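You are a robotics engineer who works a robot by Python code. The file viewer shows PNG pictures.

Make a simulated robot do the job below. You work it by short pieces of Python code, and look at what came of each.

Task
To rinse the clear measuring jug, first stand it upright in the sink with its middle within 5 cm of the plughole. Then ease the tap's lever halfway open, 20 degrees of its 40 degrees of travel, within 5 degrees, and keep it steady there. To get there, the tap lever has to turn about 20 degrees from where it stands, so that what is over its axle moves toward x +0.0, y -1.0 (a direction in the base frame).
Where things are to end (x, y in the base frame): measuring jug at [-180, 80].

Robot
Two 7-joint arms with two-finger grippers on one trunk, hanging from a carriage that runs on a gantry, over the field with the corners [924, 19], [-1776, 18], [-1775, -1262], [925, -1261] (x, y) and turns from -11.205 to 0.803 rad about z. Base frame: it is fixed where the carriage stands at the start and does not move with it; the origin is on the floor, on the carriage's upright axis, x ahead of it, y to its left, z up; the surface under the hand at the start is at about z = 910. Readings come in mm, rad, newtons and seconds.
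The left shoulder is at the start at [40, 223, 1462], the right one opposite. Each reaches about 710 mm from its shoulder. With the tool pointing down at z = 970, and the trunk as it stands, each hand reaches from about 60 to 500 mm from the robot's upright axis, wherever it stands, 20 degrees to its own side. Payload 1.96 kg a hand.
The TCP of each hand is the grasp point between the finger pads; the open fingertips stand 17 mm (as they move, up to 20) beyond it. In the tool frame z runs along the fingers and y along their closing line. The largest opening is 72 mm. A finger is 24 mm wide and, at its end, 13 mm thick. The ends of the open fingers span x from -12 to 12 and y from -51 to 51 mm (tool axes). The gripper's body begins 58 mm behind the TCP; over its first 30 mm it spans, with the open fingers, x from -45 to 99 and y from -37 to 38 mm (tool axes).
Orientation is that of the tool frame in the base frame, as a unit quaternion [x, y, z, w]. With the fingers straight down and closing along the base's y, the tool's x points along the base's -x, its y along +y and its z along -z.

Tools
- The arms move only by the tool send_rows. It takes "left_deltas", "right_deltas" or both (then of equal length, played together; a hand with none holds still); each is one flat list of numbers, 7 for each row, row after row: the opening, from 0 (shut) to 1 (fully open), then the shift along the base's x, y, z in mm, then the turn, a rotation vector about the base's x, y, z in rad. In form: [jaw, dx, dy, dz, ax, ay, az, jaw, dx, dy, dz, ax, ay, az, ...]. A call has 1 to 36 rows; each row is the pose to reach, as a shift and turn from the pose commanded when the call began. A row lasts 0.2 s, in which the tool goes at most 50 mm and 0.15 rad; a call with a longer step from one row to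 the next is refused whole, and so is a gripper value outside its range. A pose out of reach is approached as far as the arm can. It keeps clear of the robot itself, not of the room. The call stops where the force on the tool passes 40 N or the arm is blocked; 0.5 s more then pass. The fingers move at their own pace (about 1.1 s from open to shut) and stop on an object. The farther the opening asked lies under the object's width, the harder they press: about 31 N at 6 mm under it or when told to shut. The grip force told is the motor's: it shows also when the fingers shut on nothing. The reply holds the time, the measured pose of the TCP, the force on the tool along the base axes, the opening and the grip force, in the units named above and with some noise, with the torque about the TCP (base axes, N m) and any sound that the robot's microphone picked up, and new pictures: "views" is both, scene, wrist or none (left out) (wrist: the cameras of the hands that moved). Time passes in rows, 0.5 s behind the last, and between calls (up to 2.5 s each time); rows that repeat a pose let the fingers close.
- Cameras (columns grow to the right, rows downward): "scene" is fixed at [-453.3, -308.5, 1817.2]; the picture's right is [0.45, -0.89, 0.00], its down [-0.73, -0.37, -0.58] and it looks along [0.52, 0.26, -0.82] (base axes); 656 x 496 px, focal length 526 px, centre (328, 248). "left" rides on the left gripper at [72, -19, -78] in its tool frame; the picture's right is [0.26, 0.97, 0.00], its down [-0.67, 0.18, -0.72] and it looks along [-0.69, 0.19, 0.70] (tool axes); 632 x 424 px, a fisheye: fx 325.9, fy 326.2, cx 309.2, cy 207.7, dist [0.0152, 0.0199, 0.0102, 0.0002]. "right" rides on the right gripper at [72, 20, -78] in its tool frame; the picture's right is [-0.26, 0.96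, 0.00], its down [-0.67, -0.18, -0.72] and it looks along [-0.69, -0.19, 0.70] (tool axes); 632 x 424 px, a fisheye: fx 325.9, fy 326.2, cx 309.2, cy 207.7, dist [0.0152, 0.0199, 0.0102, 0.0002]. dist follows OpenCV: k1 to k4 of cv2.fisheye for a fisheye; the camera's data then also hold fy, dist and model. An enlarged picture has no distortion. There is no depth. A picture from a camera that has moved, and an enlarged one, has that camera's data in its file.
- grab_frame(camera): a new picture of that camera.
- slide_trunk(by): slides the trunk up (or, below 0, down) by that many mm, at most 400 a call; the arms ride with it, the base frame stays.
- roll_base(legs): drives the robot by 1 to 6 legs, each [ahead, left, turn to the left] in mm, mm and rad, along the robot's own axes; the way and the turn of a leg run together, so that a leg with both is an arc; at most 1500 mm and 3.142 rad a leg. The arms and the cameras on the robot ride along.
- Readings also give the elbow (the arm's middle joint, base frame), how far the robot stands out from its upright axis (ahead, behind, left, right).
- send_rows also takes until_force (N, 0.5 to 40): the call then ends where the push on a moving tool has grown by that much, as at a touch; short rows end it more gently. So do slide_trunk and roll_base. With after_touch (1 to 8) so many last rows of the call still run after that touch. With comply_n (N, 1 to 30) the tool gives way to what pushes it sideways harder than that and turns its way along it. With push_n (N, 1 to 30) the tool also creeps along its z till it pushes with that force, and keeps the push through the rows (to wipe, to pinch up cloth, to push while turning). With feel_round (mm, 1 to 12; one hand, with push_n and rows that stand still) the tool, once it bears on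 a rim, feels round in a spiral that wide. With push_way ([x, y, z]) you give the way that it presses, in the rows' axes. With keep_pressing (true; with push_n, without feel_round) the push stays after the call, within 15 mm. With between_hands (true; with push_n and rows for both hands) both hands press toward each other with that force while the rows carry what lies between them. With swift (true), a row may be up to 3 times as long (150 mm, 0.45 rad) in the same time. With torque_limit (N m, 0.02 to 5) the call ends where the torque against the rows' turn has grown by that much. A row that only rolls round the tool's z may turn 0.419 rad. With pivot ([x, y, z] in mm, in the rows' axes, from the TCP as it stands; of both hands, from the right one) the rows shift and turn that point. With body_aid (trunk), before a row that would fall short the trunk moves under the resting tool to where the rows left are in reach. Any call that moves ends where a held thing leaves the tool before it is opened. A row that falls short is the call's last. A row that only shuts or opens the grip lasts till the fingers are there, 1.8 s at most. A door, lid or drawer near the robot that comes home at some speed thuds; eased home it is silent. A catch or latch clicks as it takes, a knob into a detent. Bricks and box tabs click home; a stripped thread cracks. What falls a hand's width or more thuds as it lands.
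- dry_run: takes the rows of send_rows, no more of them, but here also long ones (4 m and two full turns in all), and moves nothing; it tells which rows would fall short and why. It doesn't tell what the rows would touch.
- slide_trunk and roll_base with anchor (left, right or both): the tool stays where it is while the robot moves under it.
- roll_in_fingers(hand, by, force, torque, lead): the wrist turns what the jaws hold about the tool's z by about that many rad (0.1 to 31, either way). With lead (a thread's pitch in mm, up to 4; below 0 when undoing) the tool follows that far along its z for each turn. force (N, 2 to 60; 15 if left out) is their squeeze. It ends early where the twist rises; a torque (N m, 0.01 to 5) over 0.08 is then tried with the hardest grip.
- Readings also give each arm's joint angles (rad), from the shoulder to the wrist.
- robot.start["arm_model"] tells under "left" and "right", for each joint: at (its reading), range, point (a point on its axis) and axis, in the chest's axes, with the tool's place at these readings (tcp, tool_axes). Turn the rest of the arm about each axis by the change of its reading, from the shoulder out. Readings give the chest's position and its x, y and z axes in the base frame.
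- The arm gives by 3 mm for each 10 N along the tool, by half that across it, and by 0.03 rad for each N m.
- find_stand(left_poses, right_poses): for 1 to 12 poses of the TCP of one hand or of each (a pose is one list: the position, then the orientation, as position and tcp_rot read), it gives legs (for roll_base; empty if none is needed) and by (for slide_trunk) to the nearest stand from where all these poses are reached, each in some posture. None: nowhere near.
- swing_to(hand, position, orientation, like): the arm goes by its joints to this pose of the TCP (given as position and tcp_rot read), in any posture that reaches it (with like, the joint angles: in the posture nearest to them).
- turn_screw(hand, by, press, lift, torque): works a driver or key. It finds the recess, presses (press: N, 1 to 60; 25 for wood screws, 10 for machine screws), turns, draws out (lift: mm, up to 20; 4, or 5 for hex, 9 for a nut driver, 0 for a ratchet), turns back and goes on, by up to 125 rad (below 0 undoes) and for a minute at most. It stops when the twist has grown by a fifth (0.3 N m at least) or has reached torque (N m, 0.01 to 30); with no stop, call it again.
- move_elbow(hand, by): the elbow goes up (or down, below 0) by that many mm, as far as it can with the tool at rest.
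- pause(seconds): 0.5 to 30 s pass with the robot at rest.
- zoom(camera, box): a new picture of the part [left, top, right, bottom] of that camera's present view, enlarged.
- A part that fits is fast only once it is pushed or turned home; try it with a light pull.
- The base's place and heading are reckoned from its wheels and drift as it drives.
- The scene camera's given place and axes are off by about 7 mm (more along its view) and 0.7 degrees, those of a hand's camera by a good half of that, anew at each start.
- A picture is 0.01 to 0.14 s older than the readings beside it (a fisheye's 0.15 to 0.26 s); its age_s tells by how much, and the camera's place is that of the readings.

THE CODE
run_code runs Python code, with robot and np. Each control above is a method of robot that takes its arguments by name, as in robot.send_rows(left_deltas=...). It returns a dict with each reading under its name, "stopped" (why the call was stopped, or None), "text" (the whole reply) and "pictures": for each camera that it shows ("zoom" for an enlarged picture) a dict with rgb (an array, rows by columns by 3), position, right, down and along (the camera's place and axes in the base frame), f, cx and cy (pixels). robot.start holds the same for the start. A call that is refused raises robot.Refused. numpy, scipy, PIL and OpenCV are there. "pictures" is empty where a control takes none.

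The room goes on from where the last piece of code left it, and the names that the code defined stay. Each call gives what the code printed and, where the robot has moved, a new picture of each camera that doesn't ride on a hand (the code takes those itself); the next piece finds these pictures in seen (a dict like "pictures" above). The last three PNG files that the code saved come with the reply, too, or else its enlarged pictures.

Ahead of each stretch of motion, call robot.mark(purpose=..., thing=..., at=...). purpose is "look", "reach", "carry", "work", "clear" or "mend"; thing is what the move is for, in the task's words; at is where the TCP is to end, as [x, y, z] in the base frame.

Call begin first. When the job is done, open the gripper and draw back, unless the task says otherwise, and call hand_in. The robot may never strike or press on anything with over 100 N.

Request:
begin()

```text
The code runs in /workdir/runs/start0.
time: 0.0
left_position: [238.3, 281.5, 1181.1]
left_tcp_rot: [0.0, 1.0, 0.001, 0.0]
left_ft_force: [-0.4, 0.1, 0.4]
left_wrist_torque: [-0.01, 0.03, -0.01]
left_opening: 72.2
left_grasp_force: 0.0
left_joint angles: [2.389, 0.194, -0.208, 2.452, -0.003, 0.084, -0.283]
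left_elbow: [234.4, 276.4, 1627.9]
right_position: [311.1, 11.3, 1212.7]
right_tcp_rot: [0.0, 1.0, 0.0, 0.0]
right_ft_force: [0.1, -1.4, 0.2]
right_wrist_torque: [0.01, -0.01, -0.01]
right_opening: 72.0
right_grasp_force: 0.1
right_joint angles: [2.065, -0.134, 0.99, 1.794, 0.841, -0.347, 0.34]
right_elbow: [272.6, -164.4, 1567.4]
trunk travel left (down, up): [-785.0, 55.0]
robot x, y, heading: [1.1, -0.1, 0.002]
stands out: [356.0, 94.0, 335.0, 280.0]
chest position: [-0.4, 0.5, 1461.9]
chest axes: [[1.0, 0.0, 0.0], [0.0, 1.0, 0.0], [0.0, 0.0, 1.0]]
at 0 s; pictures: scene
```

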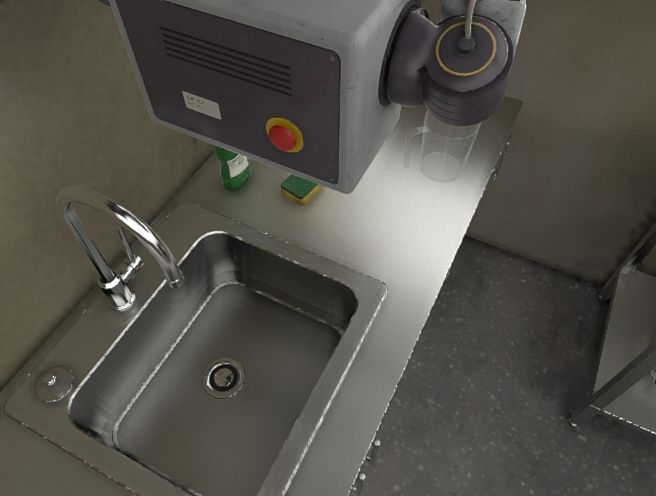

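```python
from PIL import Image
import json
def save(p,name):
    Image.fromarray(p['rgb']).save(name)
s=robot.start
print(s.keys())
print(json.dumps(s['arm_model'],default=lambda o:np.array(o).tolist()))
for c in ['left','right']:
    r=robot.grab_frame(camera=c)
    p=r['pictures'][c]
    print(c,{k:v for k,v in p.items() if k!='rgb'})
    save(p,c+'.png')
p=s['pictures']['scene'];print({k:v for k,v in p.items() if k!='rgb'})
r=robot.zoom(camera='scene',box=[380,80,520,200]); save(r['pictures']['zoom'],'z.png')
```

```text
dict_keys(['stopped', 'text', 'time', 'left_position', 'left_tcp_rot', 'left_ft_force', 'left_wrist_torque', 'left_opening', 'left_grasp_force', 'left_joint angles', 'left_elbow', 'right_position', 'right_tcp_rot', 'right_ft_force', 'right_wrist_torque', 'right_opening', 'right_grasp_force', 'right_joint angles', 'right_elbow', 'trunk travel left (down, up)', 'robot x, y, heading', 'stands out', 'chest position', 'chest axes', 'pictures', 'arm_model'])
{"left": {"at": [2.38866, 0.19338, -0.20769, 2.45219, -0.00384, 0.08325, -0.28309], "range": [[-1.15192, 2.96706], [-0.40143, 2.56563], [-2.56563, 2.56563], [0.03491, 2.51327], [-1.46608, 1.46608], [-2.00713, 2.00713], [-3.00197, 3.00197]], "point": [[40.0, 157.9, 0.0], [40.0, 222.7, 0.0], [92.5, 237.7, 56.0], [233.9, 278.4, 167.2], [244.0, 282.1, -38.4], [238.5, 280.5, -107.5], [238.5, 280.5, -162.5]], "axis": [[0.0, -1.0, 0.0], [-0.7297, 0.0, 0.6838], [-0.6711, -0.1921, -0.7161], [-0.279, 0.9603, 0.0038], [0.9569, 0.2783, -0.0831], [0.2793, -0.9602, 0.0], [-0.0001, 0.0, 1.0]], "slides": [false, false, false, false, false, false, false], "tcp": [238.5, 280.5, -280.5], "tool_axes": [[-1.0, 0.0, -0.0001], [0.0, 1.0, 0.0], [0.0001, 0.0, -1.0]]}, "right": {"at": [2.0656, -0.13456, 0.99013, 1.79385, 0.84142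, -0.34732, 0.34069], "range": [[-1.15192, 2.96706], [-0.40143, 2.56563], [-2.56563, 2.56563], [0.03491, 2.51327], [-1.46608, 1.46608], [-2.00713, 2.00713], [-3.00197, 3.00197]], "point": [[40.0, -157.9, 0.0], [40.0, -222.7, 0.0], [108.2, -212.2, 36.8], [271.8, -164.7, 107.7], [289.2, 2.8, -10.7], [311.4, 10.7, -76.0], [311.4, 10.7, -131.0]], "axis": [[0.0, -1.0, 0.0], [0.4748, 0.0, -0.8801], [0.8721, 0.1342, 0.4705], [-0.4618, 0.5436, 0.7009], [-0.8863, -0.3142, -0.3403], [0.334, -0.9426, 0.0003], [-0.0001, -0.0003, -1.0]], "slides": [false, false, false, false, false, false, false], "tcp": [311.4, 10.6, -249.0], "tool_axes": [[-1.0, 0.0001, 0.0001], [0.0001, 1.0, -0.0003], [-0.0001, -0.0003, -1.0]]}}
left {'position': array([ 169. ,  261.1, 1259.3]), 'right': array([-0.2616,  0.9652, -0.0019]), 'down': array([0.6742, 0.1842, 0.7152]), 'along': array([ 0.6907,  0.1859, -0.6989]), 'f': 325.9, 'cx': 309.2, 'cy': 207.7, 'fy': 326.2, 'dist': array([0.0152, 0.0199, 0.0102, 0.0002]), 'model': 'fisheye', 'age_s': 0.181}
right {'position': array([ 239.6,   30. , 1290.4]), 'right': array([ 2.615e-01,  9.652e-01, -7.000e-04]), 'down': array([ 0.6746, -0.1822,  0.7153]), 'along': array([ 0.6903, -0.1876, -0.6988]), 'f': 325.9, 'cx': 309.2, 'cy': 207.7, 'fy': 326.2, 'dist': array([0.0152, 0.0199, 0.0102, 0.0002]), 'model': 'fisheye', 'age_s': 0.213}
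{'position': array([-453.3, -308.5, 1817.2]), 'right': array([ 0.4498, -0.8931,  0.    ]), 'down': array([-0.7281, -0.3667, -0.5792]), 'along': array([ 0.5173,  0.2605, -0.8152]), 'f': 525.6, 'cx': 328.0, 'cy': 248.0, 'age_s': 0.044}
at 0 s; pictures: left.png, right.png, z.png
```

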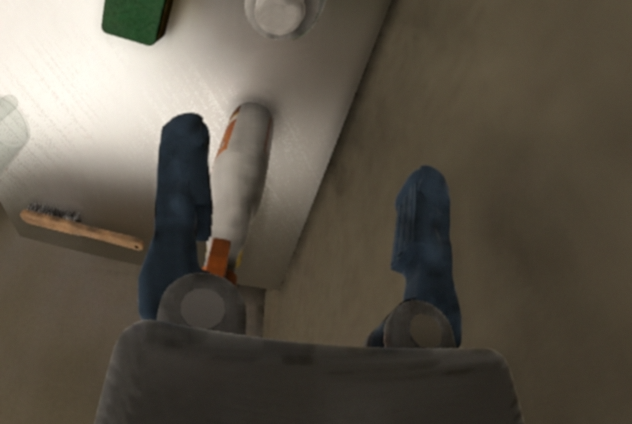

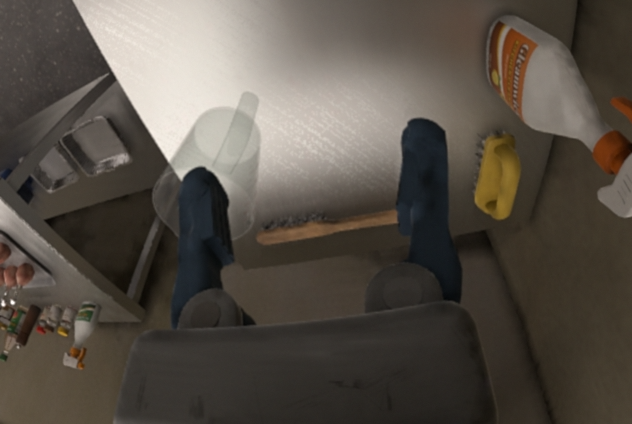

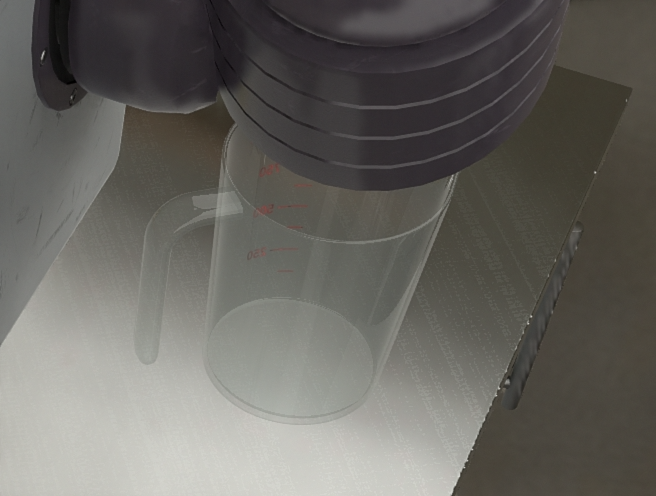

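```python
import cv2
from scipy.spatial.transform import Rotation as R
def ray(p,u,v):
    if p.get('model')=='fisheye':
        K=np.array([[p['f'],0,p['cx']],[0,p['fy'],p['cy']],[0,0,1.]])
        x,y=cv2.fisheye.undistortPoints(np.array([[[u,v]]],float),K,np.array(p['dist'],float))[0,0]
    else:
        x=(u-p['cx'])/p['f'];y=(v-p['cy'])/p.get('fy',p['f'])
    d=x*np.array(p['right'])+y*np.array(p['down'])+np.array(p['along'])
    return np.array(p['position'],float),d/np.linalg.norm(d)
def onz(p,u,v,z):
    o,d=ray(p,u,v);return o+d*(z-o[2])/d[2]
def proj(p,P):
    P=np.atleast_2d(np.array(P,float))-np.array(p['position'])
    c=np.stack([P@np.array(p['right']),P@np.array(p['down']),P@np.array(p['along'])],1)
    if p.get('model')=='fisheye':
        r=np.hypot(c[:,0],c[:,1]);th=np.arctan2(r,c[:,2]);k=p['dist']
        td=th*(1+k[0]*th**2+k[1]*th**4+k[2]*th**6+k[3]*th**8)
        return np.stack([p['cx']+p['f']*td*c[:,0]/r,p['cy']+p['fy']*td*c[:,1]/r],1)
    return np.stack([p['cx']+p['f']*c[:,0]/c[:,2],p['cy']+p.get('fy',p['f'])*c[:,1]/c[:,2]],1)
def tri(*rs):
    A=np.zeros((3,3));b=np.zeros(3)
    for o,d in rs:
        M=np.eye(3)-np.outer(d,d);A+=M;b+=M@o
    P=np.linalg.solve(A,b)
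    return P,[np.linalg.norm(np.cross(P-o,d)) for o,d in rs]
np.set_printoptions(precision=3,suppress=True)
def zoom(cam,box,name):
    p=robot.zoom(camera=cam,box=box)['pictures']['zoom'];save(p,name);return p
zj=r['pictures']['zoom']
S0=s['pictures']['scene']
print({k:v for k,v in zj.items() if k!='rgb'})
zt=zoom('scene',[40,170,220,330],'zt.png')
zl=zoom('scene',[90,220,170,320],'zl.png')
zr=zoom('right',[130,70,290,250],'zr.png')
for p in (zt,zl,zr): print({k:v for k,v in p.items() if k!='rgb'},p['rgb'].shape)
print(onz(zj,290,362,912))
for z in (700,720,740,760): print(onz(S0,223,377,z))
```

```text
{'position': array([-453.3, -308.5, 1817.2]), 'right': array([ 0.45 , -0.893,  0.   ]), 'down': array([-0.728, -0.367, -0.579]), 'along': array([ 0.517,  0.261, -0.815]), 'f': 2172.3, 'cx': -176.3, 'cy': 694.4, 'age_s': 0.044}
{'position': array([-453.3, -308.5, 1817.2]), 'right': array([ 0.45 , -0.893,  0.   ]), 'down': array([-0.728, -0.367, -0.579]), 'along': array([ 0.517,  0.261, -0.815]), 'f': 1629.2, 'cx': 941.8, 'cy': 241.8, 'age_s': 0.044} (496, 656, 3)
{'position': array([-453.3, -308.5, 1817.2]), 'right': array([ 0.45 , -0.893,  0.   ]), 'down': array([-0.728, -0.367, -0.579]), 'along': array([ 0.517,  0.261, -0.815]), 'f': 2606.8, 'cx': 1310.1, 'cy': 138.9, 'age_s': 0.044} (496, 656, 3)
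{'position': array([ 239.6,   30. , 1290.4]), 'right': array([ 0.262,  0.965, -0.001]), 'down': array([ 0.675, -0.182,  0.715]), 'along': array([ 0.69 , -0.188, -0.699]), 'f': 985.1, 'cx': 664.0, 'cy': 489.7, 'age_s': 0.213} (632, 632, 3)
[ 450.271 -152.892  912.   ]
[-163.026   98.672  700.   ]
[-168.223   91.383  720.   ]
[-173.419   84.094  740.   ]
[-178.616   76.805  760.   ]
at 0 s; pictures: zt.png, zl.png, zr.png
```

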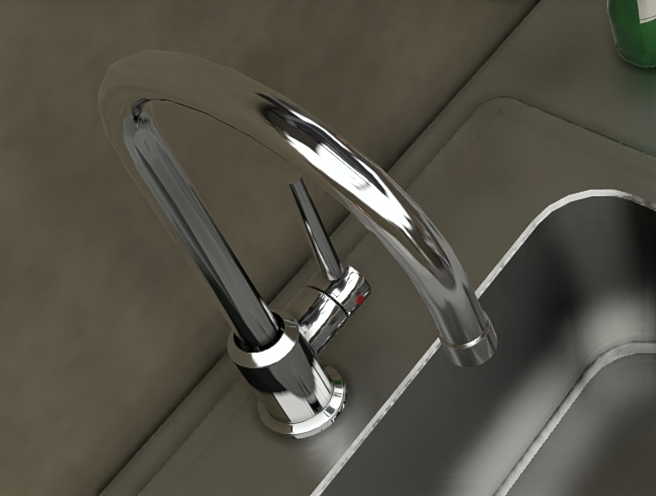

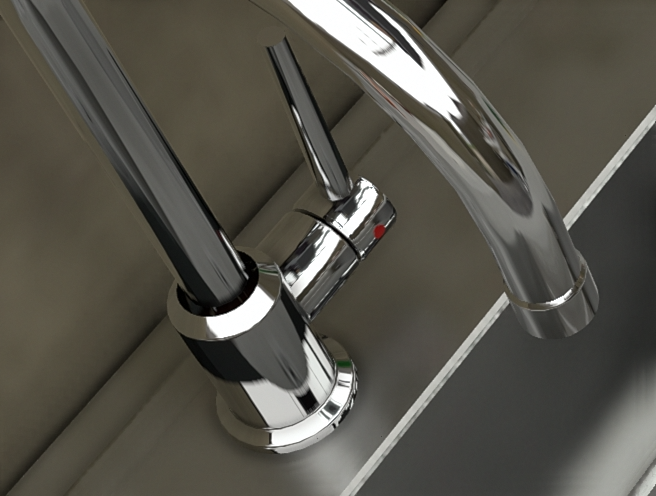

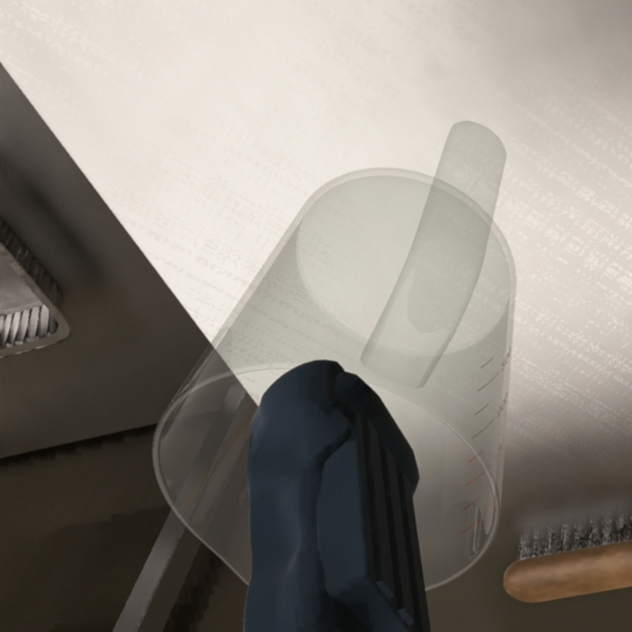

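```python
from scipy.optimize import least_squares
def circ_res(p,pts,c,r):
    out=[]
    th=np.linspace(0,2*np.pi,1440)
    C=proj(p,np.stack([c[0]+r*np.cos(th),c[1]+r*np.sin(th),c[2]+0*th],1))
    for q in pts:
        i=np.argmin(np.linalg.norm(C-q,axis=1)); i=min(max(i,1),1438)
        t=C[i+1]-C[i-1];t/=np.linalg.norm(t)
        d=np.array(q)-C[i]; out.append(t[0]*d[1]-t[1]*d[0])
    return out
bot_s=[(205,362),(225,400),(260,419),(300,425),(340,417),(370,392)]
bot_r=[(305,203),(335,176),(380,167),(430,176),(495,222),(515,270)]
top_s=[(222,160),(235,197),(265,223),(310,240),(360,245),(410,232),(445,204),(457,175),(232,127)]
top_r=[(153,440),(165,402),(200,377),(260,364),(165,497),(200,546),(245,580),(440,585),(480,560),(501,515),(490,465),(450,420)]
def f(x): return circ_res(zj,bot_s,x[:3],x[3])+circ_res(zr,bot_r,x[:3],x[3])
a=least_squares(f,[450,-150,910,45]);print(a.x,a.fun)
def f(x): return circ_res(zj,top_s,x[:3],x[3])+circ_res(zr,top_r,x[:3],x[3])
b=least_squares(f,[450,-150,1060,55]);print(b.x,b.fun)
for p,pts in((zj,bot_s),(zr,bot_r)):
    print(least_squares(lambda x:circ_res(p,pts,[x[0],x[1],910],x[2]),[450,-150,45]).x)
print('handle root',tri(ray(zj,240,200),ray(zr,393,373)))
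print('handle end',tri(ray(zj,147,358),ray(zr,477,138)))
print('tap base',onz(zl,287,392,915))
for n,(u,v) in dict(c1=(220,231),c2=(358,287),c3=(68,410),e=(165,280),e2=(270,470),e3=(386,285),e4=(522,101),e5=(352,490)).items(): print(n,onz(S0,u,v,912))
```

```text
[ 450.488 -149.487  911.083   51.012] [-9.258 -4.049 -2.779 -1.896 -0.527  1.339 -2.134  3.031  3.846  3.95
  3.353  0.142]
[ 451.25  -149.956 1050.208   59.753] [-5.164 -6.784 -7.238 -8.093 -6.926 -5.859  0.886 10.247  0.478 -2.369
  6.053  6.387  3.989 -5.986 -1.031  3.624 -5.611 -2.601  1.348  4.614
  4.407]
[ 451.44  -152.243   48.593]
[ 448.049 -147.33    49.308]
handle root (array([ 416.465, -111.074, 1039.536]), [np.float64(3.9781694192618033), np.float64(3.978169419261771)])
handle end (array([388.699, -84.253, 938.537]), [np.float64(1.9575316777850458), np.float64(1.957531677785018)])
tap base [-173.693  287.228  915.   ]
c1 [ 56.344 209.61  912.   ]
c2 [  62.439 -116.196  912.   ]
c3 [-389.188  228.276  912.   ]
e [-98.359 239.799 912.   ]
e2 [-316.531 -134.121  912.   ]
e3 [  92.037 -164.539  912.   ]
e4 [ 775.822 -262.196  912.   ]
e5 [-283.784 -265.928  912.   ]
at 0 s; pictures: none, as the robot has not moved
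```

```python
def onax(p,u,v,ax,val):
    o,d=ray(p,u,v);return o+d*(val-o[ax])/d[ax]
X=-174
for n,(u,v) in dict(end=(470,345),a=(420,240),b=(330,155),c=(240,100),d=(160,75),e=(122,105),f=(150,165),g=(257,335)).items(): print(n,onax(zt,u,v,0,X))
Y=287
for n,(u,v) in dict(top=(277,42),root=(340,193),cap=(362,212),gap=(325,245),body=(225,290)).items(): print(n,onax(zl,u,v,1,Y))
print('wall', onz(zt,100,495,912),onz(zt,540,0,912))
for n,(u,v) in dict(a=(215,287),b=(335,327),c=(113,425),d=(160,355),e=(280,303),f=(150,470)).items(): print(n,onz(S0,u,v,765))
for n,(u,v) in dict(sponge=(300,195),soap=(236,183),plug=(55,385)).items(): print(n,onz(S0,u,v,915))
zs=zoom('scene',[50,200,400,496],'zs.png')
zh=zoom('scene',[395,110,455,180],'zh.png')
zrh=zoom('right',[200,80,280,180],'zrh.png')
```

```text
end [-174.     97.77 1119.29]
a [-174.      99.909 1208.963]
b [-174.     135.44  1251.402]
c [-174.     180.298 1265.125]
d [-174.     231.243 1255.702]
e [-174.     279.045 1209.131]
f [-174.     288.515 1156.395]
g [-174.     290.789  990.429]
top [-106.183  287.    1064.694]
root [-112.636  287.     975.492]
cap [-108.152  287.     956.175]
gap [-128.842  287.     960.551]
body [-172.741  287.     989.965]
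wall [-281.569  356.459  912.   ] [185.261 355.823 912.   ]
a [ -3.852 212.955 765.   ]
b [ 29.331 -82.856 765.   ]
c [-361.528  214.698  765.   ]
d [-199.242  222.966  765.   ]
e [ 27.3    56.353 765.   ]
f [-396.274   96.632  765.   ]
sponge [222.35  102.851 915.   ]
soap [188.081 252.273 915.   ]
plug [-365.628  278.666  915.   ]
at 0 s; pictures: zs.png, zh.png, zrh.png
```

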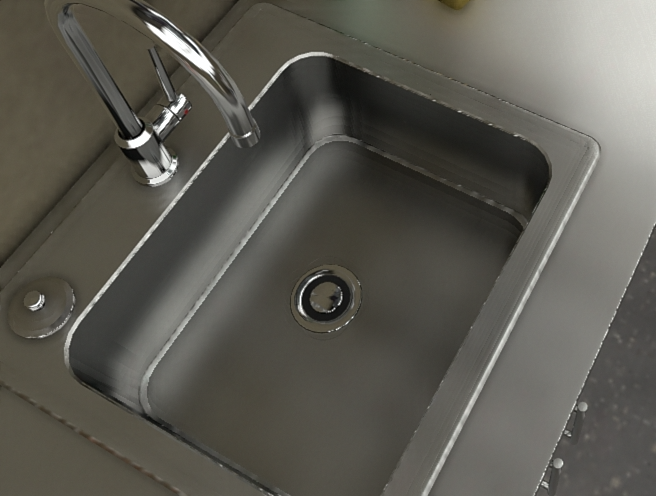

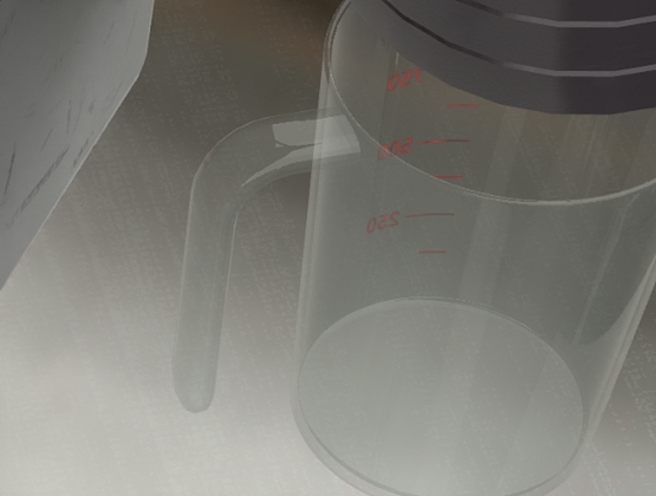

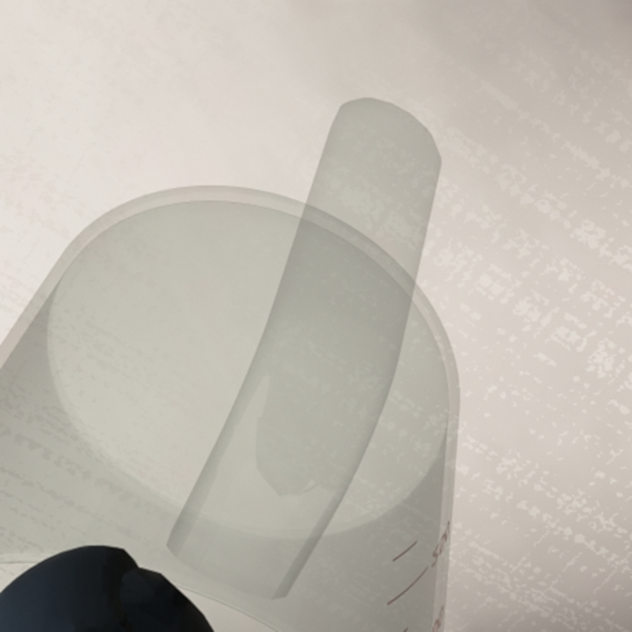

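```python
J=np.array([451.4,-152.2,0]);ang=np.radians(133);u_=np.array([np.cos(ang),np.sin(ang),0]);n_=np.array([-u_[1],u_[0],0])
def onplane(p,u,v,P0,n):
    o,d=ray(p,u,v);return o+d*((P0-o)@n)/(d@n)
for (u,v) in [(342,130),(290,138),(250,155),(220,185),(210,230),(203,320),(193,395)]:
    P=onplane(zh,u,v,J,n_);print(P,(P-J)@u_)
print('width',np.linalg.norm(onz(zrh,167,548,1036)-onz(zrh,287,597,1036)),onz(zrh,167,548,1036),onz(zrh,287,597,1036))
print(onz(zrh,338,107,938),onz(zrh,441,160,938))
AM=s['arm_model']
def fk(h,q):
    m=AM[h];Rm=np.eye(3);t=np.zeros(3);pts=[]
    for i in range(7):
        a=np.array(m['axis'][i]);p=np.array(m['point'][i]);pts.append(Rm@p+t)
        Ri=R.from_rotvec(a/np.linalg.norm(a)*(q[i]-m['at'][i])).as_matrix()
        t=Rm@(p-Ri@p)+t;Rm=Rm@Ri
    return Rm@np.array(m['tcp'])+t,Rm@np.array(m['tool_axes']).T,np.array(pts)
def ik(h,P,Rt,base,q0,zc=1462,w=3):
    Rb=R.from_euler('z',base[2]).as_matrix();c=np.array([base[0],base[1],zc])
    Pl=Rb.T@(np.array(P)-c);Rl=Rb.T@Rt;rg=np.array(AM[h]['range']);q0=np.clip(q0,rg[:,0]+.021,rg[:,1]-.021)
    def f(q):
        p,r,_=fk(h,q);return np.r_[p-Pl,300*R.from_matrix(r@Rl.T).as_rotvec(),w*(q-q0)]
    a=least_squares(f,q0,bounds=(rg[:,0]+.02,rg[:,1]-.02))
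    return a.x,np.linalg.norm(a.fun[:6]),(Rb@fk(h,a.x)[2].T).T+c
def tool(az,tilt):
    # camera side (tool x) toward azimuth az, wrist leaning toward az by tilt
    a=np.radians(az);t=np.radians(tilt);o=np.array([np.cos(a),np.sin(a),0]);dn=np.array([0,0,-1.])
    z=-o*np.sin(t)+dn*np.cos(t);x=o*np.cos(t)+dn*np.sin(t);return np.stack([x,np.cross(z,x),z],1)
q0=np.array(s['right_joint angles'])
G=J+82*u_+[0,0,1022]
for t in (0,15,30,45):
    q,e,pts=ik('right',G,tool(133,t),(0,0,0),q0);print(t,q,round(e,1),pts[3],pts[5])
```

```text
[ 412.326 -110.298 1046.759] 57.293764002219845
[ 400.686  -97.815 1047.874] 74.361506021192
[ 392.218  -88.735 1044.266] 86.77731763869406
[ 386.522  -82.627 1034.379] 95.12886912682939
[ 385.96   -82.024 1016.192] 95.95359220451695
[387.897 -84.102 977.105] 93.11252940735052
[388.576 -84.829 943.239] 92.11790579523387
width 21.919158585406073 [ 407.084 -118.216 1036.   ] [ 422.666 -102.8   1036.   ]
[380.344 -90.253 938.   ] [396.096 -74.694 938.   ]
0 [ 1.444  0.006  0.726  1.171  0.731 -0.173  0.549] 0.1 [ 295.977 -205.942 1408.249] [ 395.464  -92.206 1195.043]
15 [ 1.445 -0.136  0.665  1.206  0.859  0.038  0.716] 0.1 [ 291.113 -170.487 1408.051] [ 364.954  -59.474 1189.148]
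30 [ 1.373 -0.318  0.574  1.114  1.035  0.16   0.871] 0.1 [ 273.433 -126.781 1391.267] [ 336.511  -28.985 1171.886]
45 [ 1.113 -0.381  0.747  0.772  1.321  0.518  0.734] 0.3 [ 241.686 -108.158 1339.945] [ 312.034   -2.965 1144.494]
at 0 s; pictures: none, as the robot has not moved
```

```python
L0=robot.grab_frame(camera='left')['pictures']['left'];R0=robot.grab_frame(camera='right')['pictures']['right']
print('spray neck',tri(ray(L0,218,256),ray(R0,612,153)))
print('trunk bottom',onax(S0,345,192,0,-90),onax(S0,155,120,0,-90))
G=J+89*u_+[0,0,1020]
qg,e,pts=ik('right',G,tool(133,20),(0,0,0),q0);print(qg,e)
for base in [(120,-200,-3.14),(200,-170,-3.14)]:
    for az in (313,):
        a=np.radians(az);P=np.array([-180+89*np.cos(a),80+89*np.sin(a),860])
        q,e,pts=ik('right',P,tool(az,20),base,qg);print(base,'place',q,round(e,1),pts[3],pts[5])
    for az,t in ((315,45),(320,60),(315,30)):
        q2,e,pts=ik('right',[-108,287,1045],tool(az,t),base,q);print('lever',az,t,q2,round(e,1),pts[3],pts[5])
        Rx=R.from_euler('x',20,degrees=True).as_matrix();A=np.array([-108,287,957])
        q2,e,pts=ik('right',A+Rx@[0,0,88],Rx@tool(az,t),base,q2);print('  open',q2,round(e,1),pts[3],pts[5])
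from scipy.interpolate import CubicSpline,PchipInterpolator
last=s
def cur(h='right'): return np.array(last[h+'_position'],float),R.from_quat(last[h+'_tcp_rot']).as_matrix()
def rows_to(wps,j0,n=None,v=32,w=0.10,start=None):
    # wps: list of (P,Rm,jaw); a smooth eased path through them
    P0,Rm0=start or cur()
    K=[np.r_[j0,np.zeros(6)]]+[np.r_[j,np.array(P)-P0,R.from_matrix(Rm@Rm0.T).as_rotvec()] for P,Rm,j in wps]
    K=np.array(K);d=np.diff(K,axis=0)
    c=np.maximum(np.maximum(np.linalg.norm(d[:,1:4],axis=1)/v,np.linalg.norm(d[:,4:],axis=1)/w),1e-3)
    T=np.r_[0,np.cumsum(c)];n=n or max(3,int(np.ceil(T[-1]*1.4)))
    t=np.arange(1,n+1)/n;e=(3*t**2-2*t**3)*0.8+0.2*t
    out=PchipInterpolator(T,K)(e*T[-1]);out[:,0]=np.clip(out[:,0],0,1);return out
def show(r,h='right'):
    print('stopped',r['stopped'],'t',r['time'])
    for k in ('position','tcp_rot','ft_force','wrist_torque','opening','grasp_force','joint angles','elbow'): print(' ',k,r.get(h+'_'+k))
    print(' base',r.get('robot x, y, heading'),r.get('chest position'))
Rg=tool(133,20);pre=G-75*Rg[:,2]
rw=rows_to([(pre,Rg,0.75)],1.0);print(len(rw),pre)
print(robot.dry_run(right_deltas=rw.ravel().tolist())['text'])
```

```text
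spray neck (array([ 407.858,  245.613, 1109.335]), [np.float64(9.99351762259562), np.float64(9.993517622595375)])
trunk bottom [ -90.    -147.135 1368.017] [ -90.     119.409 1369.096]
[ 1.421 -0.209  0.641  1.189  0.921  0.093  0.787] 0.06286125572267112
(120, -200, -3.14) place [0.929 0.001 0.328 1.166 0.523 0.514 0.786] 0.0 [-113.335   13.508 1284.885] [ -79.003  -28.433 1022.58 ]
lever 315 45 [ 1.31   0.188 -0.452  1.882  0.22   1.15   1.049] 0.1 [-159.173   82.82  1372.348] [ -21.554  200.4   1167.235]
  open [1.134 0.954 0.58  1.807 0.585 1.529 0.075] 0.3 [ -58.718  226.17  1371.869] [ -21.423  133.963 1125.052]
lever 320 60 [ 1.225  0.551 -0.022  1.75   0.66   1.481  0.922] 0.1 [-119.806  159.265 1360.777] [   6.698  190.687 1131.442]
  open [0.954 0.83  0.59  1.639 0.643 1.784 0.214] 0.1 [ -60.082  204.222 1334.733] [   6.764  136.877 1088.034]
lever 315 30 [ 1.464  0.319 -0.638  1.867 -0.512  0.827  0.388] 0.2 [-159.032  119.69  1413.962] [ -46.959  225.698 1194.695]
  open [ 1.375  0.264 -0.091  1.882  0.779  0.924  1.052] 0.2 [-161.179   92.704 1385.921] [ -46.958  148.347 1159.614]
(200, -170, -3.14) place [ 0.894 -0.091  0.384  0.782  0.558  0.225  0.637] 0.1 [ -25.781   18.314 1279.975] [ -78.948  -28.396 1022.638]
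lever 315 45 [ 1.509  0.245 -0.261  1.79   0.28   0.916  0.82 ] 0.1 [ -89.407  122.478 1419.703] [ -21.587  200.419 1167.238]
  open [ 1.238  0.038 -0.029  1.589  1.14   0.728  1.312] 0.1 [ -77.42   63.06 1350.71] [ -21.594  133.806 1125.082]
lever 320 60 [1.321 0.385 0.03  1.663 0.811 1.235 1.002] 0.1 [ -67.978  149.337 1375.222] [   6.67   190.677 1131.426]
  open [0.956 0.721 0.859 1.473 1.023 1.663 0.323] 0.2 [  -1.39   208.608 1326.225] [   6.738  136.932 1087.991]
lever 315 30 [ 1.666  0.38  -0.343  1.778 -0.103  0.598  0.416] 0.1 [ -80.489  157.6   1458.535] [ -46.943  225.739 1194.729]
  open [ 1.476  0.131 -0.066  1.74   0.719  0.65   0.948] 0.1 [ -94.738   88.167 1409.837] [ -46.904  148.236 1159.583]
13 [ 373.208  -68.349 1090.477]
every row is in reach
at 0 s; pictures: scene
```

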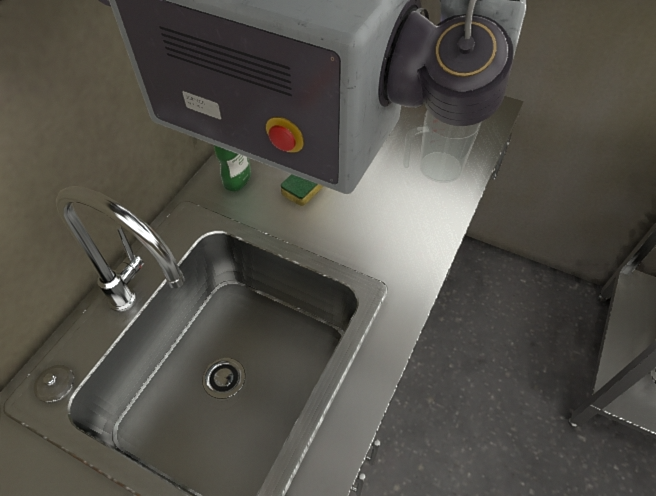

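```python
robot.mark(purpose='reach',thing='measuring jug',at=G.tolist())
last=robot.send_rows(right_deltas=rw.ravel().tolist(),views='wrist');show(last)
R1=last['pictures']['right'];save(R1,'r1.png')
z1=zoom('right',[190,20,450,280],'z1.png')
zs1=zoom('scene',[370,70,510,200],'zs1.png')
```

```text
stopped None t 3.0
  position [374.0, -69.4, 1090.0]
  tcp_rot [0.394, 0.903, -0.069, 0.157]
  ft_force [-0.8, 0.2, 0.0]
  wrist_torque [0.0, -0.01, -0.03]
  opening 54.0
  grasp_force 0.1
  joint angles [1.686, -0.23, 0.709, 1.501, 0.979, 0.021, 0.988]
  elbow [290.6, -145.0, 1469.4]
 base [1.1, -0.1, 0.002] [-0.4, 0.5, 1461.9]
at 3 s; pictures: scene, r1.png, z1.png, zs1.png
```

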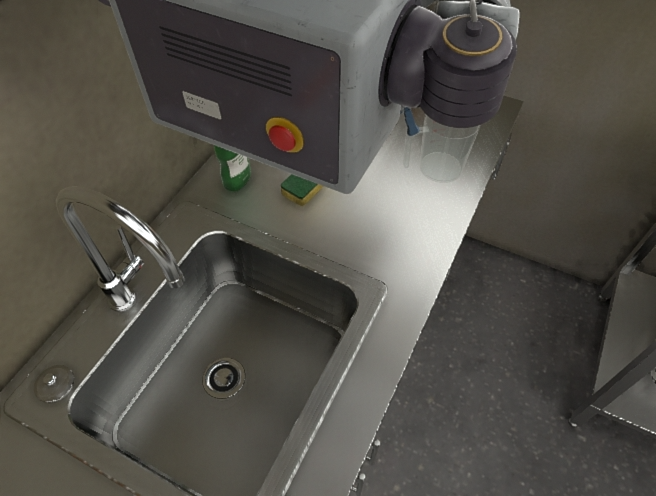

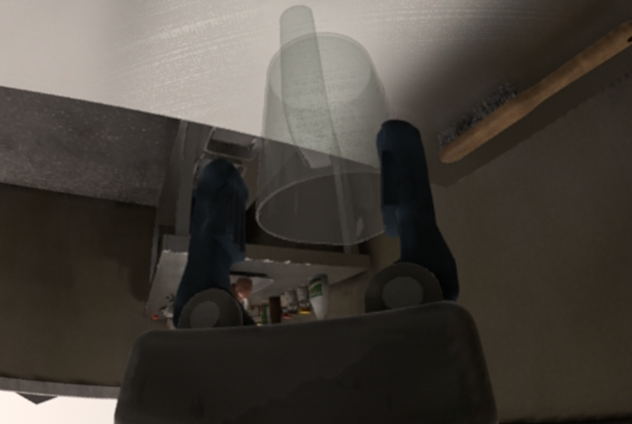

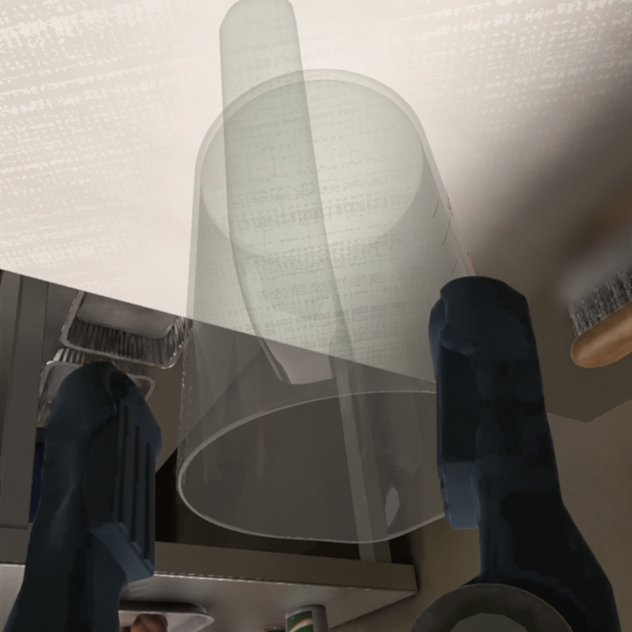

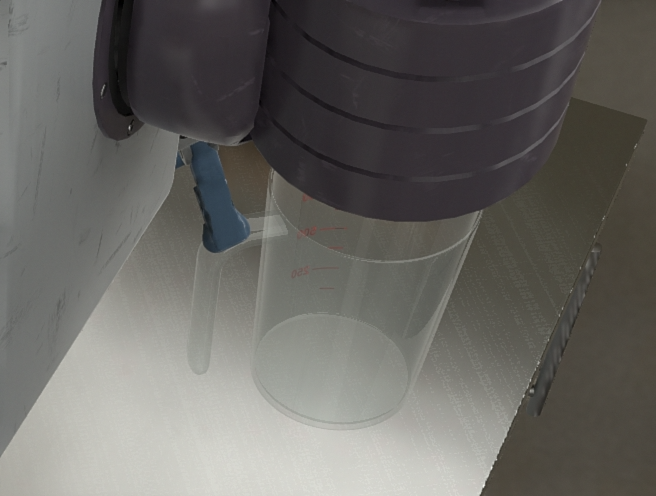

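```python
def overlay(p,lines,name):
    im=p['rgb'].copy()
    for L in lines:
        q=proj(p,L)
        if len(q)==1: cv2.circle(im,tuple(np.round(q[0]).astype(int).tolist()),3,(255,0,0),1)
        else: cv2.polylines(im,[np.round(q*16).astype(np.int32)],False,(255,0,0),1,cv2.LINE_AA,4)
    Image.fromarray(im).save(name)
def ring(c,r):
    th=np.linspace(0,2*np.pi,90);return np.stack([c[0]+r*np.cos(th),c[1]+r*np.sin(th),c[2]+0*th],1)
bot1=[(198,152),(222,108),(265,80),(315,69),(370,80),(410,106)]
top1=[(178,485),(195,450),(240,422),(300,401),(370,392),(430,391),(200,516),(250,535),(435,520)]
print(least_squares(lambda x:circ_res(z1,bot1,x[:3],x[3])+circ_res(zr,bot_r,x[:3],x[3]),[450,-150,910,45]).x)
b=least_squares(lambda x:circ_res(z1,top1,x[:3],x[3])+circ_res(zr,top_r,x[:3],x[3]),[450,-150,1050,55]);print(b.x,np.abs(b.fun).max())
print(least_squares(lambda x:circ_res(z1,bot1,[x[0],x[1],910],x[2]),[450,-150,45]).x)
for (u,v,z) in[(259,20,940),(279,225,1025),(318,378,1046)]:
    P=onz(z1,u,v,z);print(P,(P-J)@u_,(P-J)@n_)
prof=[(57,1044),(74,1045),(87,1041),(95,1031),(96,1016),(93,977),(92,940)]
overlay(z1,[[J+r*u_+k*n_+[0,0,z] for r,z in prof] for k in(-11,11)]+[ring(b.x,b.x[3]),[G]],'o.png')
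```

```text
[ 432.378 -134.074  940.401   45.09 ]
[ 444.837 -145.06  1055.402   58.083] 7.215635017580173
[ 448.071 -153.821   48.953]
[389.293 -88.77  940.   ] 88.74674975032842 2.1630727288945173
[ 385.479  -84.225 1025.   ] 94.67206711321603 1.8524750850620157
[ 408.147 -109.007 1046.   ] 61.087890075241035 2.175944828864855
at 3 s; pictures: o.png
```

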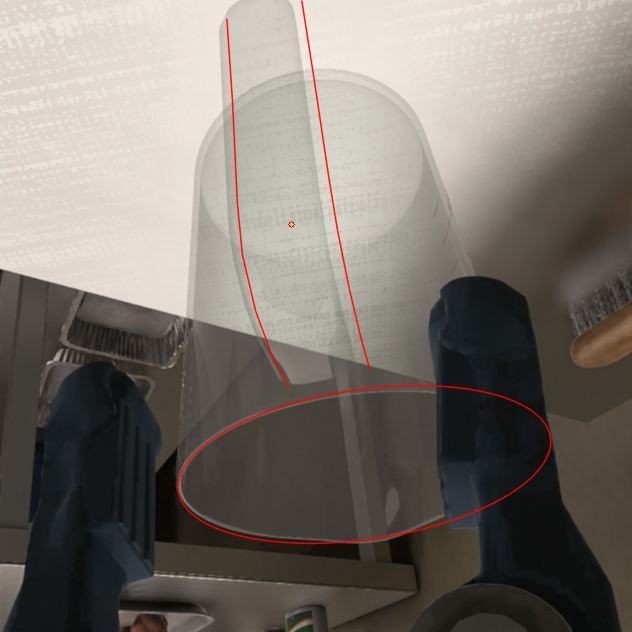

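```python
G=J+90*u_+1.5*n_+[0,0,1019]
robot.mark(purpose='reach',thing='measuring jug',at=G.tolist())
rw=rows_to([(G,Rg,0.6)],0.75,n=6)
c=rw[-1].copy();c[0]=0
rw=np.vstack([rw,c])
last=robot.send_rows(right_deltas=rw.ravel().tolist(),views='wrist');show(last)
R2=last['pictures']['right'];save(R2,'r2.png')
zs2=zoom('scene',[370,70,510,200],'zs2.png')
Pg,Rgm=cur()
```

```text
stopped None t 6.1
  position [388.3, -87.3, 1018.8]
  tcp_rot [0.392, 0.903, -0.071, 0.161]
  ft_force [-0.3, -0.4, -0.2]
  wrist_torque [-0.02, -0.02, 0.0]
  opening 0.0
  grasp_force 27.7
  joint angles [1.435, -0.222, 0.618, 1.208, 0.909, 0.082, 0.812]
  elbow [284.0, -150.9, 1404.6]
 base [1.1, -0.1, 0.002] [0.2, 0.5, 1461.3]
at 6 s; pictures: scene, r2.png, zs2.png
```

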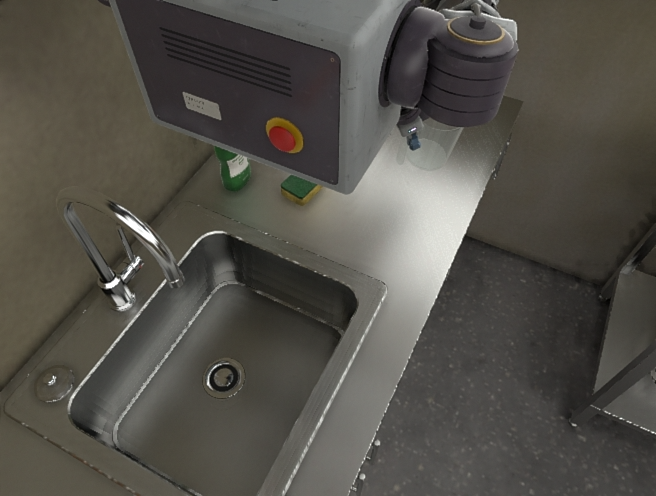

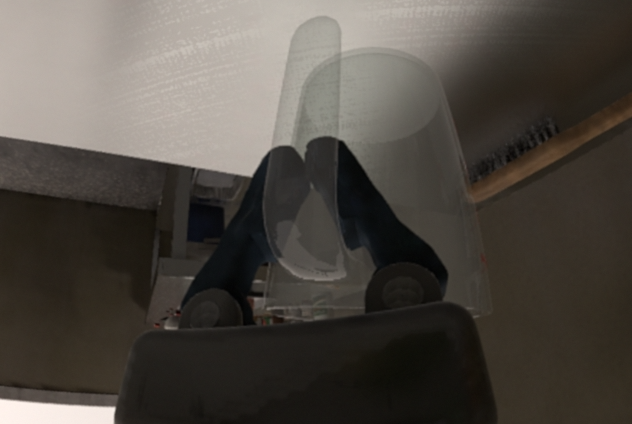

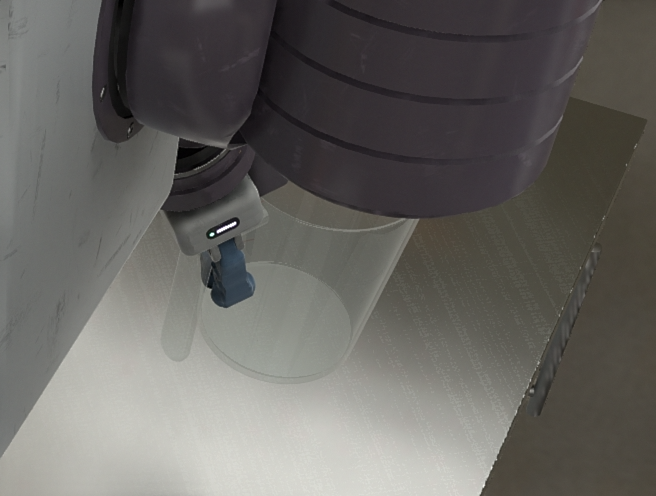

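```python
print(last['text'])
z2=zoom('right',[200,0,520,340],'z2.png')
zs2=zoom('scene',[385,100,475,185],'zs2.png')
L2=robot.grab_frame(camera='left')['pictures']['left'];save(L2,'l2.png')
```

```text
time: 6.1
left_position: [238.3, 281.5, 1181.1]
left_tcp_rot: [0.0, 1.0, 0.001, 0.0]
left_ft_force: [0.1, -0.6, -0.2]
left_wrist_torque: [0.03, -0.04, -0.01]
left_opening: 72.2
left_grasp_force: 0.0
left_joint angles: [2.393, 0.192, -0.208, 2.454, -0.003, 0.08, -0.283]
left_elbow: [233.6, 280.5, 1630.1]
right_position: [388.3, -87.3, 1018.8]
right_tcp_rot: [0.392, 0.903, -0.071, 0.161]
right_ft_force: [-0.3, -0.4, -0.2]
right_wrist_torque: [-0.02, -0.02, 0.0]
right_opening: 0.0
right_grasp_force: 27.7
right_joint angles: [1.435, -0.222, 0.618, 1.208, 0.909, 0.082, 0.812]
right_elbow: [284.0, -150.9, 1404.6]
right joints allow a turn about the tool's z of: [5.585, -4.014]
trunk travel left (down, up): [-785.0, 55.0]
robot x, y, heading: [1.1, -0.1, 0.002]
stands out: [417.0, 94.0, 335.0, 284.0]
chest position: [0.2, 0.5, 1461.3]
chest axes: [[1.0, 0.0, 0.0], [0.0, 1.0, 0.0], [0.0, 0.0, 1.0]]
at 6 s; pictures: z2.png, zs2.png, l2.png
```

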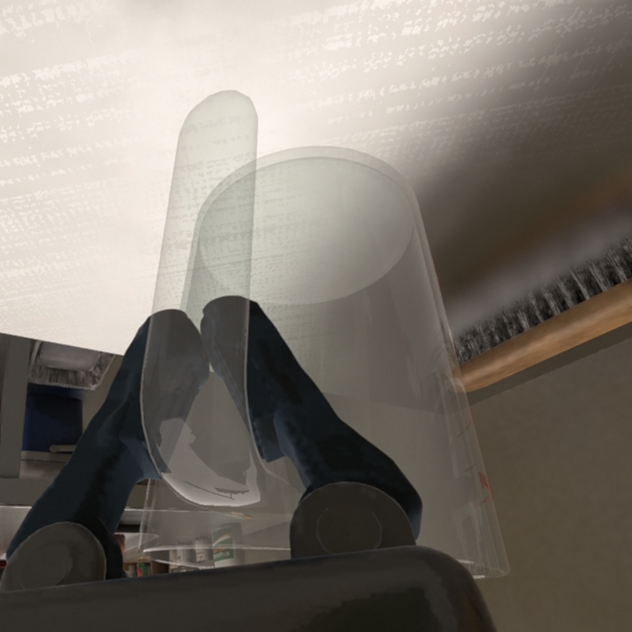

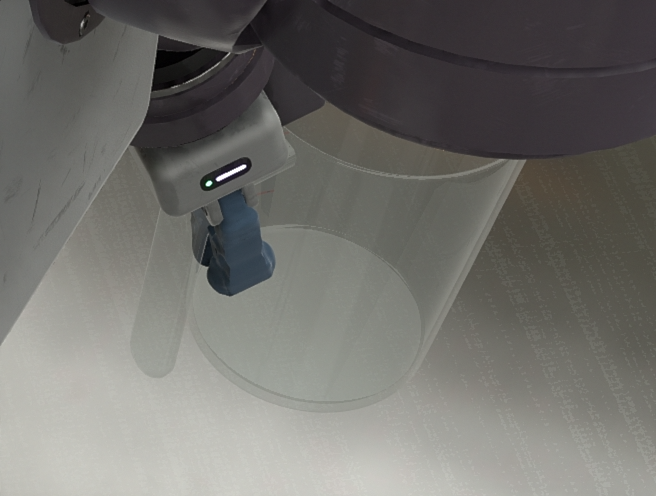

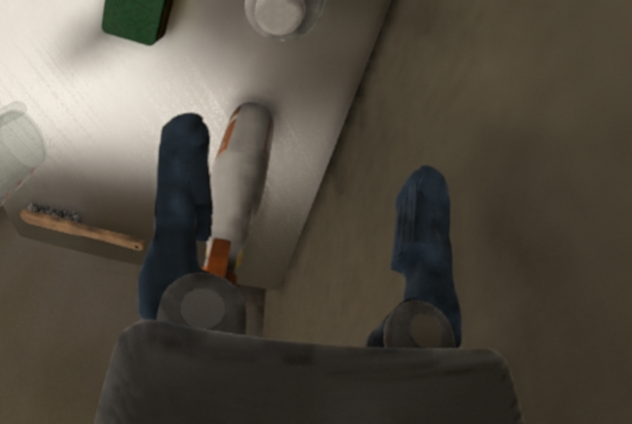

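```python
bs=[(190,320),(207,362),(250,395),(320,412),(375,404),(415,378)]
ts=[(300,137),(345,163),(400,177),(450,175),(495,161)]
b2=[(197,220),(225,178),(270,153),(320,146),(370,154),(408,186)]
print('scene bottom z910',least_squares(lambda x:circ_res(zs2,bs,[x[0],x[1],910],x[2]),[450,-150,45]).x)
a=least_squares(lambda x:circ_res(z2,b2,[x[0],x[1],910],x[2]),[450,-130,45]);print('hand bottom z910',a.x,a.fun)
a=least_squares(lambda x:circ_res(z2,b2,x[:3],x[3])+circ_res(zs2,bs,x[:3],x[3]),[440,-120,910,48]);print('both',a.x,a.fun)
a=least_squares(lambda x:circ_res(zs2,ts,[x[0],x[1],1055],58),[440,-120]);print('scene top',a.x,a.fun)
a=least_squares(lambda x:circ_res(zj,top_s,[x[0],x[1],1055],x[2]),[440,-150,58]);print('scene top before',a.x,a.fun)
print('handle end',tri(ray(zs2,152,360),ray(z2,222,112)))
zl2=zoom('left',[0,80,100,220],'zl2.png')
print(zl2['rgb'].shape)
z2b=zoom('right',[230,120,450,340],'z2b.png')
Image.fromarray((255*(z2b['rgb']/255.)**0.55).astype(np.uint8)).save('z2b.png')
```

```text
scene bottom z910 [ 475.263 -109.247   49.962]
hand bottom z910 [ 470.469 -129.223   51.517] [-2.28   2.713  2.182 -1.664 -2.215  1.576]
both [ 453.069 -114.971  931.403   47.233] [-8.071 -0.438  0.63  -2.308 -2.798 -0.757  5.873  4.37   2.534  1.536
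  1.434  1.017]
scene top [ 468.322 -125.186] [-2.331  0.832  2.596  0.79  -2.384]
scene top before [ 452.577 -151.567   60.117] [-0.832  1.488  1.651  0.229 -0.075 -2.195 -1.744  2.788 -1.147]
handle end (array([389.082, -68.884, 948.575]), [np.float64(0.010494595614875115), np.float64(0.01049459561471515)])
(632, 632, 3)
at 6 s; pictures: zl2.png, z2b.png
```

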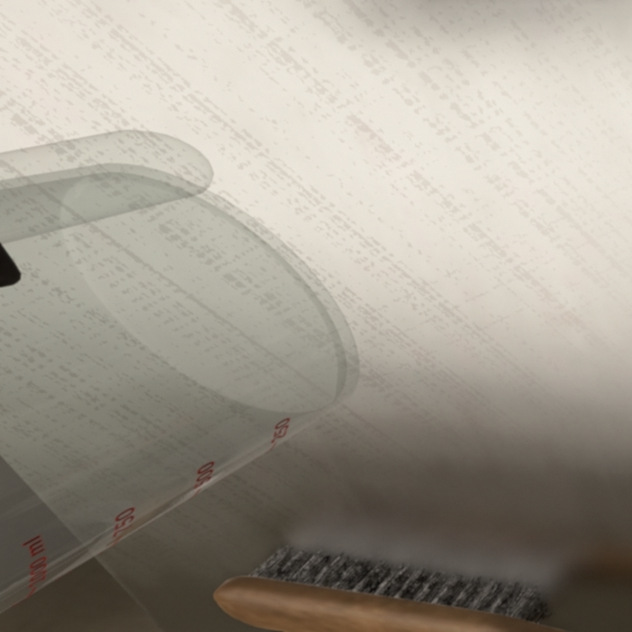

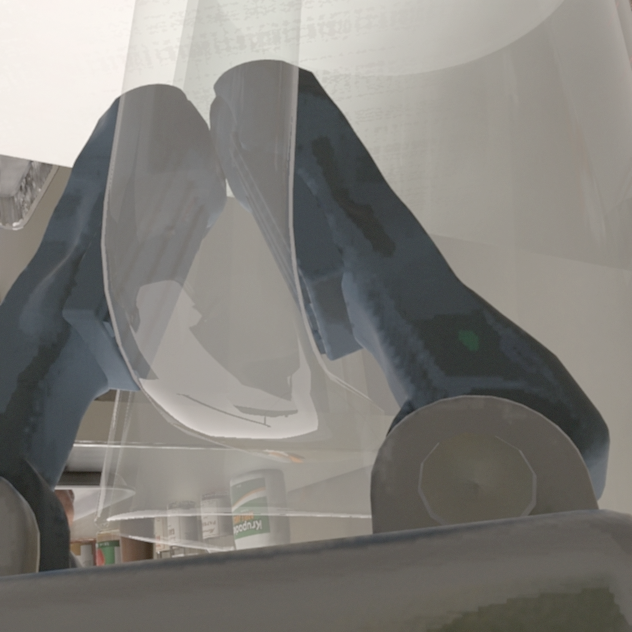

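```python
def circ3(p,pts,c,r,Rm):
    th=np.linspace(0,2*np.pi,1440)
    C=proj(p,np.array(c)+(Rm@np.stack([r*np.cos(th),r*np.sin(th),0*th])).T);out=[]
    for q in pts:
        i=np.argmin(np.linalg.norm(C-q,axis=1)); i=min(max(i,1),1438)
        t=C[i+1]-C[i-1];t/=np.linalg.norm(t)
        d=np.array(q)-C[i]; out.append(t[0]*d[1]-t[1]*d[0])
    return list(np.array(out)*np.linalg.norm(np.array(c)-p['position'])/p['f'])
def side(p,pts,c,Rm,rb=49,rt=58.5,H=144):
    out=[];a=Rm[:,2]
    for u,v in pts:
        o,d=ray(p,u,v);ts_=np.linspace(30,1500,6000);P=o+ts_[:,None]*d-c;h=P@a
        out.append((np.linalg.norm(P-h[:,None]*a,axis=1)-(rb+(rt-rb)*h/H)).min())
    return out
bl=[(110,164),(170,176),(240,212),(300,265),(345,328),(358,375)]
sl=[(270,450),(150,521),(20,600),(20,178)]
s2=[(424,240),(452,340),(484,470),(505,560),(190,280),(147,500)]
ss=[(437,335),(470,268),(515,178)]
def f(x):
    Rm=R.from_rotvec([x[3],x[4],0]).as_matrix();c=x[:3];t=c+144*Rm[:,2]
    return circ3(zs2,bs,c,49,Rm)+circ3(z2,b2,c,49,Rm)+circ3(zl2,bl,c,49,Rm)+circ3(zs2,ts,t,59,Rm)+side(zl2,sl,c,Rm)+side(z2,s2,c,Rm)+side(zs2,ss,c,Rm)
a=least_squares(f,[455,-115,925,0,0],x_scale=[1,1,1,.01,.01]);print(a.x,a.fun)
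Rj=R.from_rotvec([a.x[3],a.x[4],0]).as_matrix();cj=a.x[:3];print('axis',Rj[:,2],'top',cj+144*Rj[:,2],'lowest',cj[2]-49*np.hypot(*Rj[:2,2]))
print('handle end',tri(ray(zs2,152,360),ray(z2,222,112),ray(zl2,175,163)))
F=[robot.grab_frame(camera='right') for i in range(8)]
print(F[0].keys())
try: print(np.mean([x['right_ft_force'] for x in F],0),np.mean([x['right_wrist_torque'] for x in F],0),[x['right_ft_force'] for x in F])
except Exception as e: print(e)
```

```text
[ 464.017 -112.405  925.664    0.114   -0.059] [  3.031   3.952   2.317   0.041  -0.677  -0.525   2.95    2.948   1.635
  -1.46   -4.944 -11.226  -7.434  -1.85    1.72    2.484   4.975  11.128
  -0.31   -1.063  -2.331  -4.236  -5.863   6.119   3.055   0.746  -4.998
  -9.001  -8.831  -9.783 -10.611   2.31    8.108  -1.645  -2.887  -4.226]
axis [-0.058 -0.114  0.992] top [ 455.611 -128.768 1068.485] lowest 919.4047109476495
handle end (array([391.31 , -68.576, 948.309]), [np.float64(1.4053723501979791), np.float64(2.094124534710949), np.float64(3.334660611280265)])
dict_keys(['stopped', 'text', 'taken', 'pictures'])
'right_ft_force'
at 6 s; pictures: none, as the robot has not moved
```

```python
def mk(use):
    def f(x):
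        Rm=R.from_rotvec([x[3],x[4],0]).as_matrix();c=x[:3];t=c+144*Rm[:,2];o=[]
        if 's' in use:o+=circ3(zs2,bs,c,49,Rm)+circ3(zs2,ts,t,59,Rm)+side(zs2,ss,c,Rm)
        if 'r' in use:o+=circ3(z2,b2,c,49,Rm)+side(z2,s2,c,Rm)
        if 'l' in use:o+=circ3(zl2,bl,c,49,Rm)+side(zl2,sl,c,Rm)
        return o
    return f
for use in('r','sr','rl','sl','s','l'):
    a=least_squares(mk(use),[455,-115,925,0,0],x_scale=[1,1,1,.01,.01]);print(use,a.x,np.std(a.fun).round(2))
for p in(z2,zl2,zs2):print({k:v for k,v in p.items() if k!='rgb'})
```

```text
r [ 469.34  -124.19   912.785    0.093   -0.121] 0.45
sr [ 451.977 -113.155  937.005    0.105   -0.055] 2.52
rl [ 475.385 -120.836  912.399    0.145   -0.1  ] 4.69
sl [ 467.084 -109.715  924.689    0.105   -0.06 ] 2.04
s [ 451.572 -112.873  935.701    0.089   -0.044] 0.51
l [ 464.477 -100.963  932.812    0.144   -0.12 ] 0.25
{'position': array([ 337.8,   -6. , 1067.6]), 'right': array([0.872, 0.481, 0.088]), 'down': array([ 0.133, -0.406,  0.904]), 'along': array([ 0.47 , -0.777, -0.418]), 'f': 468.7, 'cx': 206.6, 'cy': 399.4, 'age_s': 0.231}
{'position': array([ 169. ,  261.1, 1259.2]), 'right': array([-0.262,  0.965, -0.002]), 'down': array([0.674, 0.184, 0.715]), 'along': array([ 0.691,  0.186, -0.699]), 'f': 968.2, 'cx': 1346.5, 'cy': 568.4, 'age_s': 0.2}
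{'position': array([-453.3, -308.5, 1817.2]), 'right': array([ 0.45 , -0.893,  0.   ]), 'down': array([-0.728, -0.367, -0.579]), 'along': array([ 0.517,  0.261, -0.815]), 'f': 3066.8, 'cx': -267.2, 'cy': 863.6, 'age_s': 0.029}
at 6 s; pictures: none, as the robot has not moved
```

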